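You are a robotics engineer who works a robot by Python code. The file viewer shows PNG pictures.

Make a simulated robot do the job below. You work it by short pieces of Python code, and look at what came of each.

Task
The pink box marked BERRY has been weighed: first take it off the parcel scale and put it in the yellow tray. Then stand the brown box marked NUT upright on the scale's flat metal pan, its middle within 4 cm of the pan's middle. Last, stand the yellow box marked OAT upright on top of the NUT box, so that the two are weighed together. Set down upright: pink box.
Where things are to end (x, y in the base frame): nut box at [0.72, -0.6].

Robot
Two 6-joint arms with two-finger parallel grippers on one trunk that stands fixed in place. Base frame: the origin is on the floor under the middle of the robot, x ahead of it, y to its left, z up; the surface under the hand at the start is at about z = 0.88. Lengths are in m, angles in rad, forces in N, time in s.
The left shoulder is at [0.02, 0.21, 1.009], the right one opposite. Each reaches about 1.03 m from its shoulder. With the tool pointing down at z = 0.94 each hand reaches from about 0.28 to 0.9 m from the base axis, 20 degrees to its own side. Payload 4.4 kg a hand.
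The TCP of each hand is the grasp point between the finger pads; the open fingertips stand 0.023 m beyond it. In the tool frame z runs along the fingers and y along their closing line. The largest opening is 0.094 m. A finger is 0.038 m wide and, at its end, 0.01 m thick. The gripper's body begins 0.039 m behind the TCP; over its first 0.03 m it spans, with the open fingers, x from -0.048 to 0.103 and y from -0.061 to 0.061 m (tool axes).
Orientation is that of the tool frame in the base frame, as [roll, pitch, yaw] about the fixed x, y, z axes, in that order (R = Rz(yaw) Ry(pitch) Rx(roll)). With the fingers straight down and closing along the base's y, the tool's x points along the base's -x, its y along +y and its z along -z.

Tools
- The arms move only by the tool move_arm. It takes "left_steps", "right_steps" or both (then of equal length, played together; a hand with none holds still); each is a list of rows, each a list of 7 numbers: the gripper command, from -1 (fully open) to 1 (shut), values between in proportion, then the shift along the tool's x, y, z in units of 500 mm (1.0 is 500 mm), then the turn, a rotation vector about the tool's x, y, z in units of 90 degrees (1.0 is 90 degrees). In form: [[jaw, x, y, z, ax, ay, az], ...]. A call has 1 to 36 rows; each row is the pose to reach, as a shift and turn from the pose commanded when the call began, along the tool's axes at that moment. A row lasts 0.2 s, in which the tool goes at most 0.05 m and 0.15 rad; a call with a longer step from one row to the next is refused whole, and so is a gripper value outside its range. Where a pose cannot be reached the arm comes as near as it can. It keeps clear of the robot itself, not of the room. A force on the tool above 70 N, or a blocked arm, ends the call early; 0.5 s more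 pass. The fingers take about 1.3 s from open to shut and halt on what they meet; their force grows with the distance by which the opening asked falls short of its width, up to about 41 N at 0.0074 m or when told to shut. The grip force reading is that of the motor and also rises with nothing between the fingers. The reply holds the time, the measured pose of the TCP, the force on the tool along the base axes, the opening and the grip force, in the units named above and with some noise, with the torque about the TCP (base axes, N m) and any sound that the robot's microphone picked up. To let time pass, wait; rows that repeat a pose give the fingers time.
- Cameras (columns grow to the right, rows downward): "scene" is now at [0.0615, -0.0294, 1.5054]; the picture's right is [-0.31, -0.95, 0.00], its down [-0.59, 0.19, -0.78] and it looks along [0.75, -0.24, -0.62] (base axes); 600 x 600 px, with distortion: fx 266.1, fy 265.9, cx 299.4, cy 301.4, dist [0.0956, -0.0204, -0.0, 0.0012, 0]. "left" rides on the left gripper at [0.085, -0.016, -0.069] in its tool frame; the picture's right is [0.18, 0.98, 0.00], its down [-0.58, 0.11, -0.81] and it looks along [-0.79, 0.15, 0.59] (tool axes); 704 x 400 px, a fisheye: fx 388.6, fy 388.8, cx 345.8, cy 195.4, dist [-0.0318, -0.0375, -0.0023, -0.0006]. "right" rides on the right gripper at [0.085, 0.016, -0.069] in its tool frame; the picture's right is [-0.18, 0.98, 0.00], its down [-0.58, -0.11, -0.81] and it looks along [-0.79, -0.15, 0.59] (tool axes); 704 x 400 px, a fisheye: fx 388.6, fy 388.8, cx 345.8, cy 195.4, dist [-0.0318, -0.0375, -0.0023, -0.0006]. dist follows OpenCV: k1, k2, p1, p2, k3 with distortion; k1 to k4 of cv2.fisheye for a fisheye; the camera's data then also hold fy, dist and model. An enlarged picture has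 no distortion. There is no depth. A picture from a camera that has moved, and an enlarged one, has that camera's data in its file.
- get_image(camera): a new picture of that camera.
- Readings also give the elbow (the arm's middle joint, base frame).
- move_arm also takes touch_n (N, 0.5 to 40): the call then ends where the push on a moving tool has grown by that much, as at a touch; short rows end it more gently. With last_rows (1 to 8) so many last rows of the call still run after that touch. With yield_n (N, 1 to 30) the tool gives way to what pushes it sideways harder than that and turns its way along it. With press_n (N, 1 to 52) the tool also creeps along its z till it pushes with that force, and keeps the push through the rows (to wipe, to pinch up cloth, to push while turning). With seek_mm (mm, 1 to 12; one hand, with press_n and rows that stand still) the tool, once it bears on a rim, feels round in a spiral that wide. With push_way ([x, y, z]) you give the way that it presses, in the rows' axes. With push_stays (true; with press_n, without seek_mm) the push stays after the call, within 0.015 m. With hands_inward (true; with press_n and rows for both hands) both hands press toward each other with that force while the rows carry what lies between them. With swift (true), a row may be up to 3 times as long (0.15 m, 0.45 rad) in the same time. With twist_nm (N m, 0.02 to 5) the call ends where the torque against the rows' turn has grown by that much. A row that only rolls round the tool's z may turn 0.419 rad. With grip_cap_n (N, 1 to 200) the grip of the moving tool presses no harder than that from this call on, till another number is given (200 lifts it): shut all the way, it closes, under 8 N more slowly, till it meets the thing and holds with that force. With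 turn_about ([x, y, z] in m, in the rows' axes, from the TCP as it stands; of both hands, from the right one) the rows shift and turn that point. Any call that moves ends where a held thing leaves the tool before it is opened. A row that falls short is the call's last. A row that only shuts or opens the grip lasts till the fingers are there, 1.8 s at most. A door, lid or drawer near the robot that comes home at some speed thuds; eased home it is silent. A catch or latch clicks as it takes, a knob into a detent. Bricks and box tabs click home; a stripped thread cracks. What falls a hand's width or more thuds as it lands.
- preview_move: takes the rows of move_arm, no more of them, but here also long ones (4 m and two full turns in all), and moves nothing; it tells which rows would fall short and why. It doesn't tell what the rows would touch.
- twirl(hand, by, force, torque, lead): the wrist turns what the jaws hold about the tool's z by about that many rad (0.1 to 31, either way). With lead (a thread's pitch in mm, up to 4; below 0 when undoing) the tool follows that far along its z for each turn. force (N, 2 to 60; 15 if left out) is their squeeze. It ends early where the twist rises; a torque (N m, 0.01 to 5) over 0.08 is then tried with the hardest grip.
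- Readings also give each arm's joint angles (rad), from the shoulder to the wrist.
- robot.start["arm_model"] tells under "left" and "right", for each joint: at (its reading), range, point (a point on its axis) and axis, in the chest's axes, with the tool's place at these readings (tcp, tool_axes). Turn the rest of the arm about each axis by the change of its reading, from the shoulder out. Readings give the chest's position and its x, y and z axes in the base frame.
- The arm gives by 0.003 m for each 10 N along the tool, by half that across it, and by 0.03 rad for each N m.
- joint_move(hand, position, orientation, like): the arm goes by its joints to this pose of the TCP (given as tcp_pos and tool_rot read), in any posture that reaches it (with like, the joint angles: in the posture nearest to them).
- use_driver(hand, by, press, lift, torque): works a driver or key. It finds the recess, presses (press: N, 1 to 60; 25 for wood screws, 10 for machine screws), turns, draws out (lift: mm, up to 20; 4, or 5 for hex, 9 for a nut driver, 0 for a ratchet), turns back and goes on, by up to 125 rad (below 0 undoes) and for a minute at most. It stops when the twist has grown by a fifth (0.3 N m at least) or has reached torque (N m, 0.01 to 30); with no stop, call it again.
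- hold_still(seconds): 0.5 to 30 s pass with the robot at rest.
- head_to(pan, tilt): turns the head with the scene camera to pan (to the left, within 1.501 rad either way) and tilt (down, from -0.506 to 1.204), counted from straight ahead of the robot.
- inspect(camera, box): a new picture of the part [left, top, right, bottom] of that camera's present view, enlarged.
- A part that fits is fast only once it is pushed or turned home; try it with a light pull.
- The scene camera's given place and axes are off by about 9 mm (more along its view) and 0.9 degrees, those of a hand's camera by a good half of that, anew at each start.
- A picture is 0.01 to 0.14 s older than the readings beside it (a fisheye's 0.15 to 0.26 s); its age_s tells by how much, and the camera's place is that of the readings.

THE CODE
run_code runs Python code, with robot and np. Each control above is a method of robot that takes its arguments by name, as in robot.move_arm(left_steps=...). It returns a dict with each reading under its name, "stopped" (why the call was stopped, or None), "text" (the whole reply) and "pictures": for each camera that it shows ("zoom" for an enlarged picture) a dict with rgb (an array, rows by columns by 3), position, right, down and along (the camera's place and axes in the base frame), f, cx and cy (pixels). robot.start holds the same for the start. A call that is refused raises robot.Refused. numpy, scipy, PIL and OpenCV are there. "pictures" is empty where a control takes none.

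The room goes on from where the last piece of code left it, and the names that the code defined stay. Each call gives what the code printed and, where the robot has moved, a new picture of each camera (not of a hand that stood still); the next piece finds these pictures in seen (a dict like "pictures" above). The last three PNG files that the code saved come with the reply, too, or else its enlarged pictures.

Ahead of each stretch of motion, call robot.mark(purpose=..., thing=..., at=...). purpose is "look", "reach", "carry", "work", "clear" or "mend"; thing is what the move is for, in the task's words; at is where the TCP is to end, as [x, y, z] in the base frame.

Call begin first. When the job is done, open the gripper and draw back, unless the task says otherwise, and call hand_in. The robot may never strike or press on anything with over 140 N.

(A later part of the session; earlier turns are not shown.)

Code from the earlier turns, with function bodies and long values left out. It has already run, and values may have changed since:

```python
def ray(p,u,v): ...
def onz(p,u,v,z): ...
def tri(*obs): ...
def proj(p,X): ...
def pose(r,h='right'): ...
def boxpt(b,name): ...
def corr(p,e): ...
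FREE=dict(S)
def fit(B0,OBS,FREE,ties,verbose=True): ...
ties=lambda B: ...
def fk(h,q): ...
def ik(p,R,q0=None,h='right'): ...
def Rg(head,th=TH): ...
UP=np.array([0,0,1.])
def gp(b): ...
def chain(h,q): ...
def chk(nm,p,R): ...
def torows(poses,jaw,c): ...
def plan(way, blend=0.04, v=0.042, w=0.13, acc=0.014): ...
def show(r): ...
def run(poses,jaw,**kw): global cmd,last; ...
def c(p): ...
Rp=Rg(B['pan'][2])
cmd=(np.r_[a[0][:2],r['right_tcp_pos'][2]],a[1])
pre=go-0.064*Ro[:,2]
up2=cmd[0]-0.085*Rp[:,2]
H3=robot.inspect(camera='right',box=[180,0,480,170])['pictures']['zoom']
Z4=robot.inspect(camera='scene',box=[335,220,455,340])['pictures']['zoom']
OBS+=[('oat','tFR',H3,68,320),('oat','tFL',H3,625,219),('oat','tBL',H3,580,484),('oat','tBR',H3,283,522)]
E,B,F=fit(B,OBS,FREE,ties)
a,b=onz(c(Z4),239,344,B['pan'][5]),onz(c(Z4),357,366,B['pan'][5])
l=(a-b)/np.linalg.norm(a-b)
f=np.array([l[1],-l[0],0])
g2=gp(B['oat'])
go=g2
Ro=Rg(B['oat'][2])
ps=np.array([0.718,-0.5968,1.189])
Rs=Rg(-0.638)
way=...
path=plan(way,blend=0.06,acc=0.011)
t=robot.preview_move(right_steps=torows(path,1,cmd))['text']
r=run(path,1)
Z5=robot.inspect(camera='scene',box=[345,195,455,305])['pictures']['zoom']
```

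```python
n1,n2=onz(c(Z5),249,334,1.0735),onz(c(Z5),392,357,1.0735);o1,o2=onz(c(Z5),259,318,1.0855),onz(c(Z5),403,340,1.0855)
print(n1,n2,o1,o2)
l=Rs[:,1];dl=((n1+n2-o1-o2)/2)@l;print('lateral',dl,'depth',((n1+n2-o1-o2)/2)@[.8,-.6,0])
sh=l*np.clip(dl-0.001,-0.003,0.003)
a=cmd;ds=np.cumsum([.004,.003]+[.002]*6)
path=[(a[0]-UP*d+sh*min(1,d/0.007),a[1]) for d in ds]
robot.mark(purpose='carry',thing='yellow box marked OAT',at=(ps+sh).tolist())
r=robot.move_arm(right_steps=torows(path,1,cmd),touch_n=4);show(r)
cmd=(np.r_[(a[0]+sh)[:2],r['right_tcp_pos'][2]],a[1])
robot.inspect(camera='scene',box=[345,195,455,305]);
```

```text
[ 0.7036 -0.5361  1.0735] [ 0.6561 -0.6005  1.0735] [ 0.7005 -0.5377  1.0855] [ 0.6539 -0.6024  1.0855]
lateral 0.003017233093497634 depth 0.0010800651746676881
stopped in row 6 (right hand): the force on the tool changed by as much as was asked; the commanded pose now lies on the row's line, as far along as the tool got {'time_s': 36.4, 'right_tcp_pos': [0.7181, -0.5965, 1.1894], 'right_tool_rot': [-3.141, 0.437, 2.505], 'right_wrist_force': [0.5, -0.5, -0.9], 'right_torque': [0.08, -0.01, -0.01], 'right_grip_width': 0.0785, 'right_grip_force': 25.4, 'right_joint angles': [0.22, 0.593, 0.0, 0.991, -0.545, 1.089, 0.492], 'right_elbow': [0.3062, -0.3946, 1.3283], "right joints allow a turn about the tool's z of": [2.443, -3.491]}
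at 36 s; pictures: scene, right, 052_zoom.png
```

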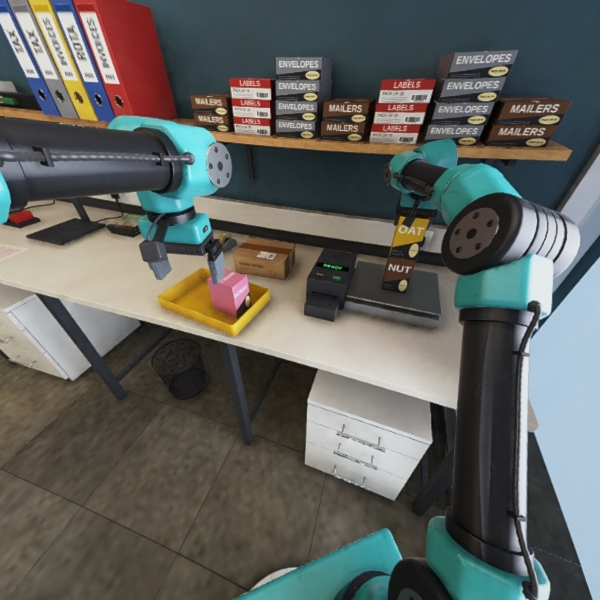

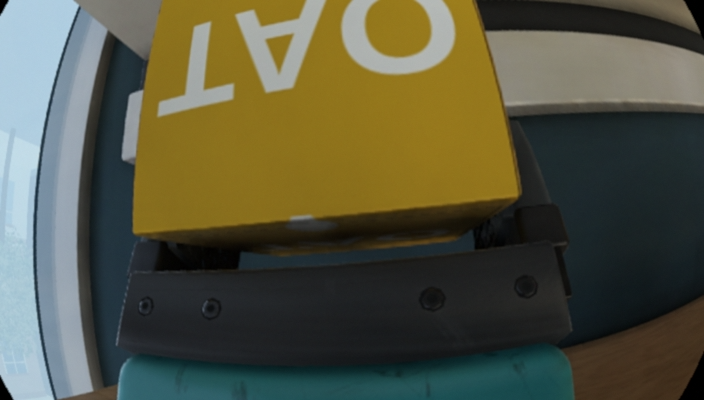

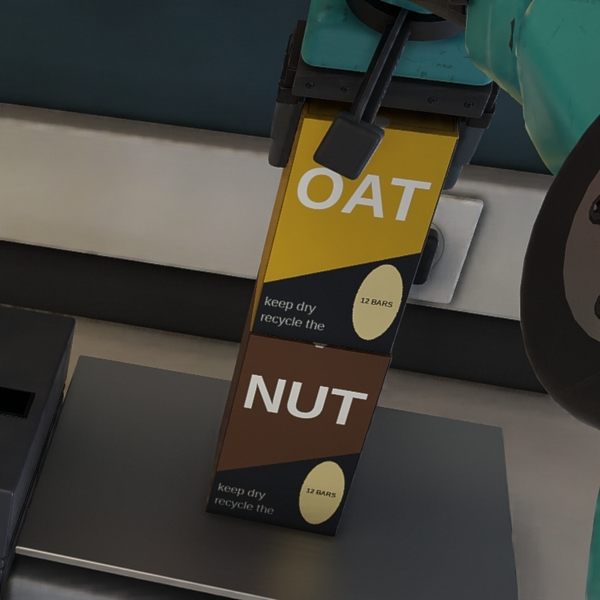

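```python
fw_=np.array([np.cos(-.638),np.sin(-.638),0])
end=cmd[0]-0.17*fw_+0.095*UP
path=plan([cmd,(cmd[0]-0.06*Rs[:,2],Rs),(end,Rs)],blend=0.06,acc=0.012)
t=robot.preview_move(right_steps=torows(path,-1,cmd))['text'];print(t)
assert 'every row is in reach' in t
robot.mark(purpose='clear',thing='yellow box marked OAT',at=end.tolist())
r=run([cmd],-1)
assert r['right_grip_width']>0.092
r=run(path,-1)
Z6=robot.inspect(camera='scene',box=[300,190,450,340])['pictures']['zoom'];Z6['cam']=0
Z7=robot.inspect(camera='scene',box=[150,220,300,370])['pictures']['zoom']
for n in ('bFL','bFR'): print(n,proj(c(Z6),boxpt([.72,-.6,-.638,.079,.099,.944,.129],n)))
```

```text
every row is in reach
None {'time_s': 37.0, 'right_tcp_pos': [0.7181, -0.5965, 1.1894], 'right_tool_rot': [3.141, 0.437, 2.505], 'right_wrist_force': [-0.3, -0.3, -0.3], 'right_mean force': [-0.07, -0.42, -0.01], 'right_torque': [0.01, 0.01, -0.01], 'right_grip_width': 0.0941, 'right_grip_force': 0.1, 'right_joint angles': [0.22, 0.593, 0.0, 0.991, -0.545, 1.089, 0.49], 'right_elbow': [0.3062, -0.3946, 1.3283], "right joints allow a turn about the tool's z of": [2.443, -3.491]}
off [-0.0011 -0.0013  0.    ] [ 0.     -0.0009  0.0017]
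None {'time_s': 38.9, 'right_tcp_pos': [0.5816, -0.4957, 1.2843], 'right_tool_rot': [-3.141, 0.439, 2.505], 'right_wrist_force': [0.6, -0.6, 0.0], 'right_torque': [-0.01, 0.01, 0.0], 'right_grip_width': 0.0941, 'right_grip_force': 0.0, 'right_joint angles': [0.04, 0.185, 0.0, 1.501, -0.641, 1.105, 0.724], 'right_elbow': [0.144, -0.3658, 1.4312], "right joints allow a turn about the tool's z of": [2.269, -3.665]}
off [-0.001  -0.0018 -0.0001] [-0.002  -0.0018  0.0012]
bFL [[332.8926 393.3596]]
bFR [[426.1408 411.2356]]
at 39 s; pictures: scene, right, 057_zoom.png, 058_zoom.png
```

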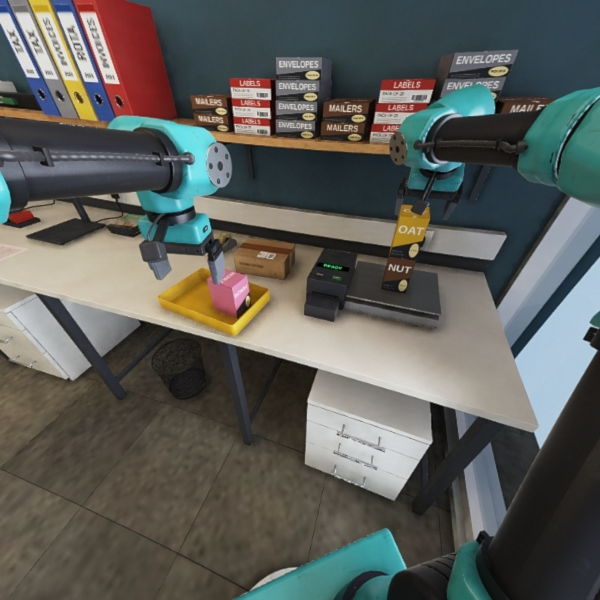

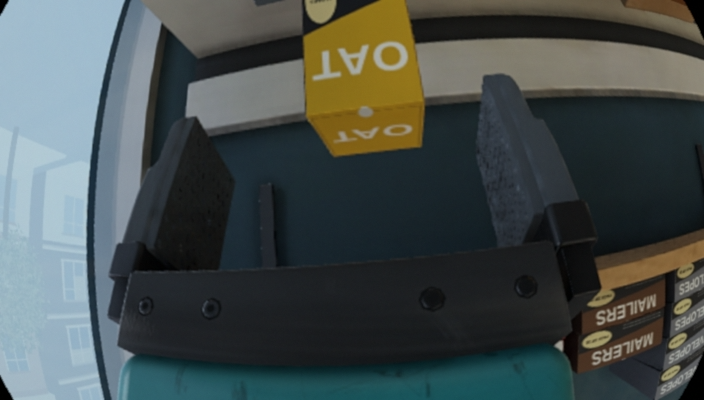

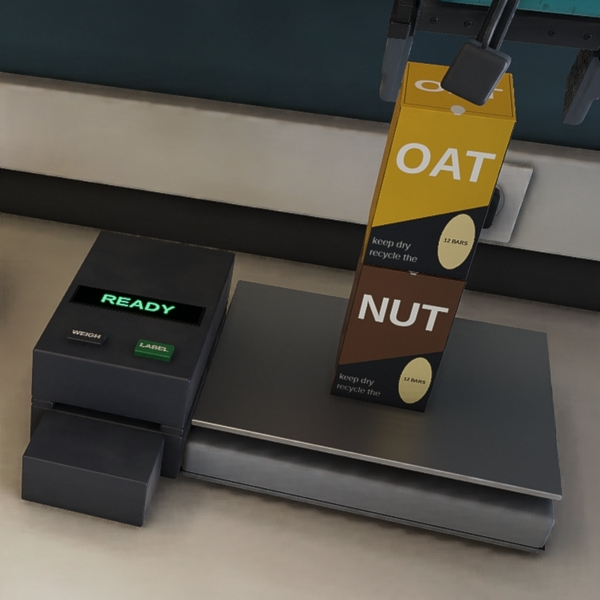

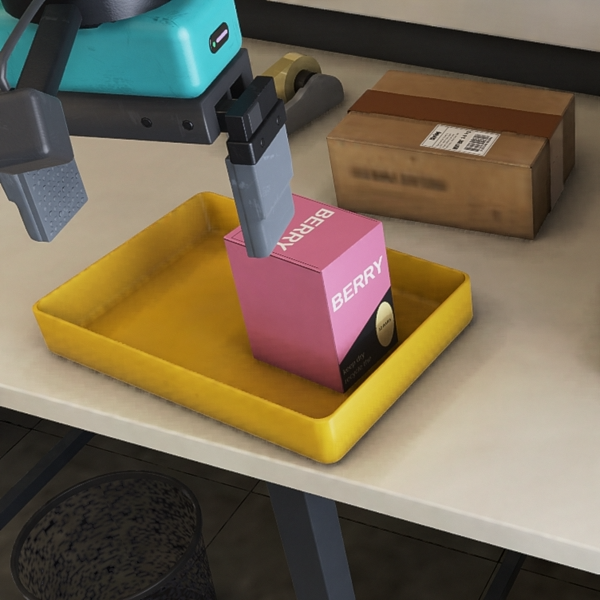

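Request:
hand_in()

```text
Handed in.
```

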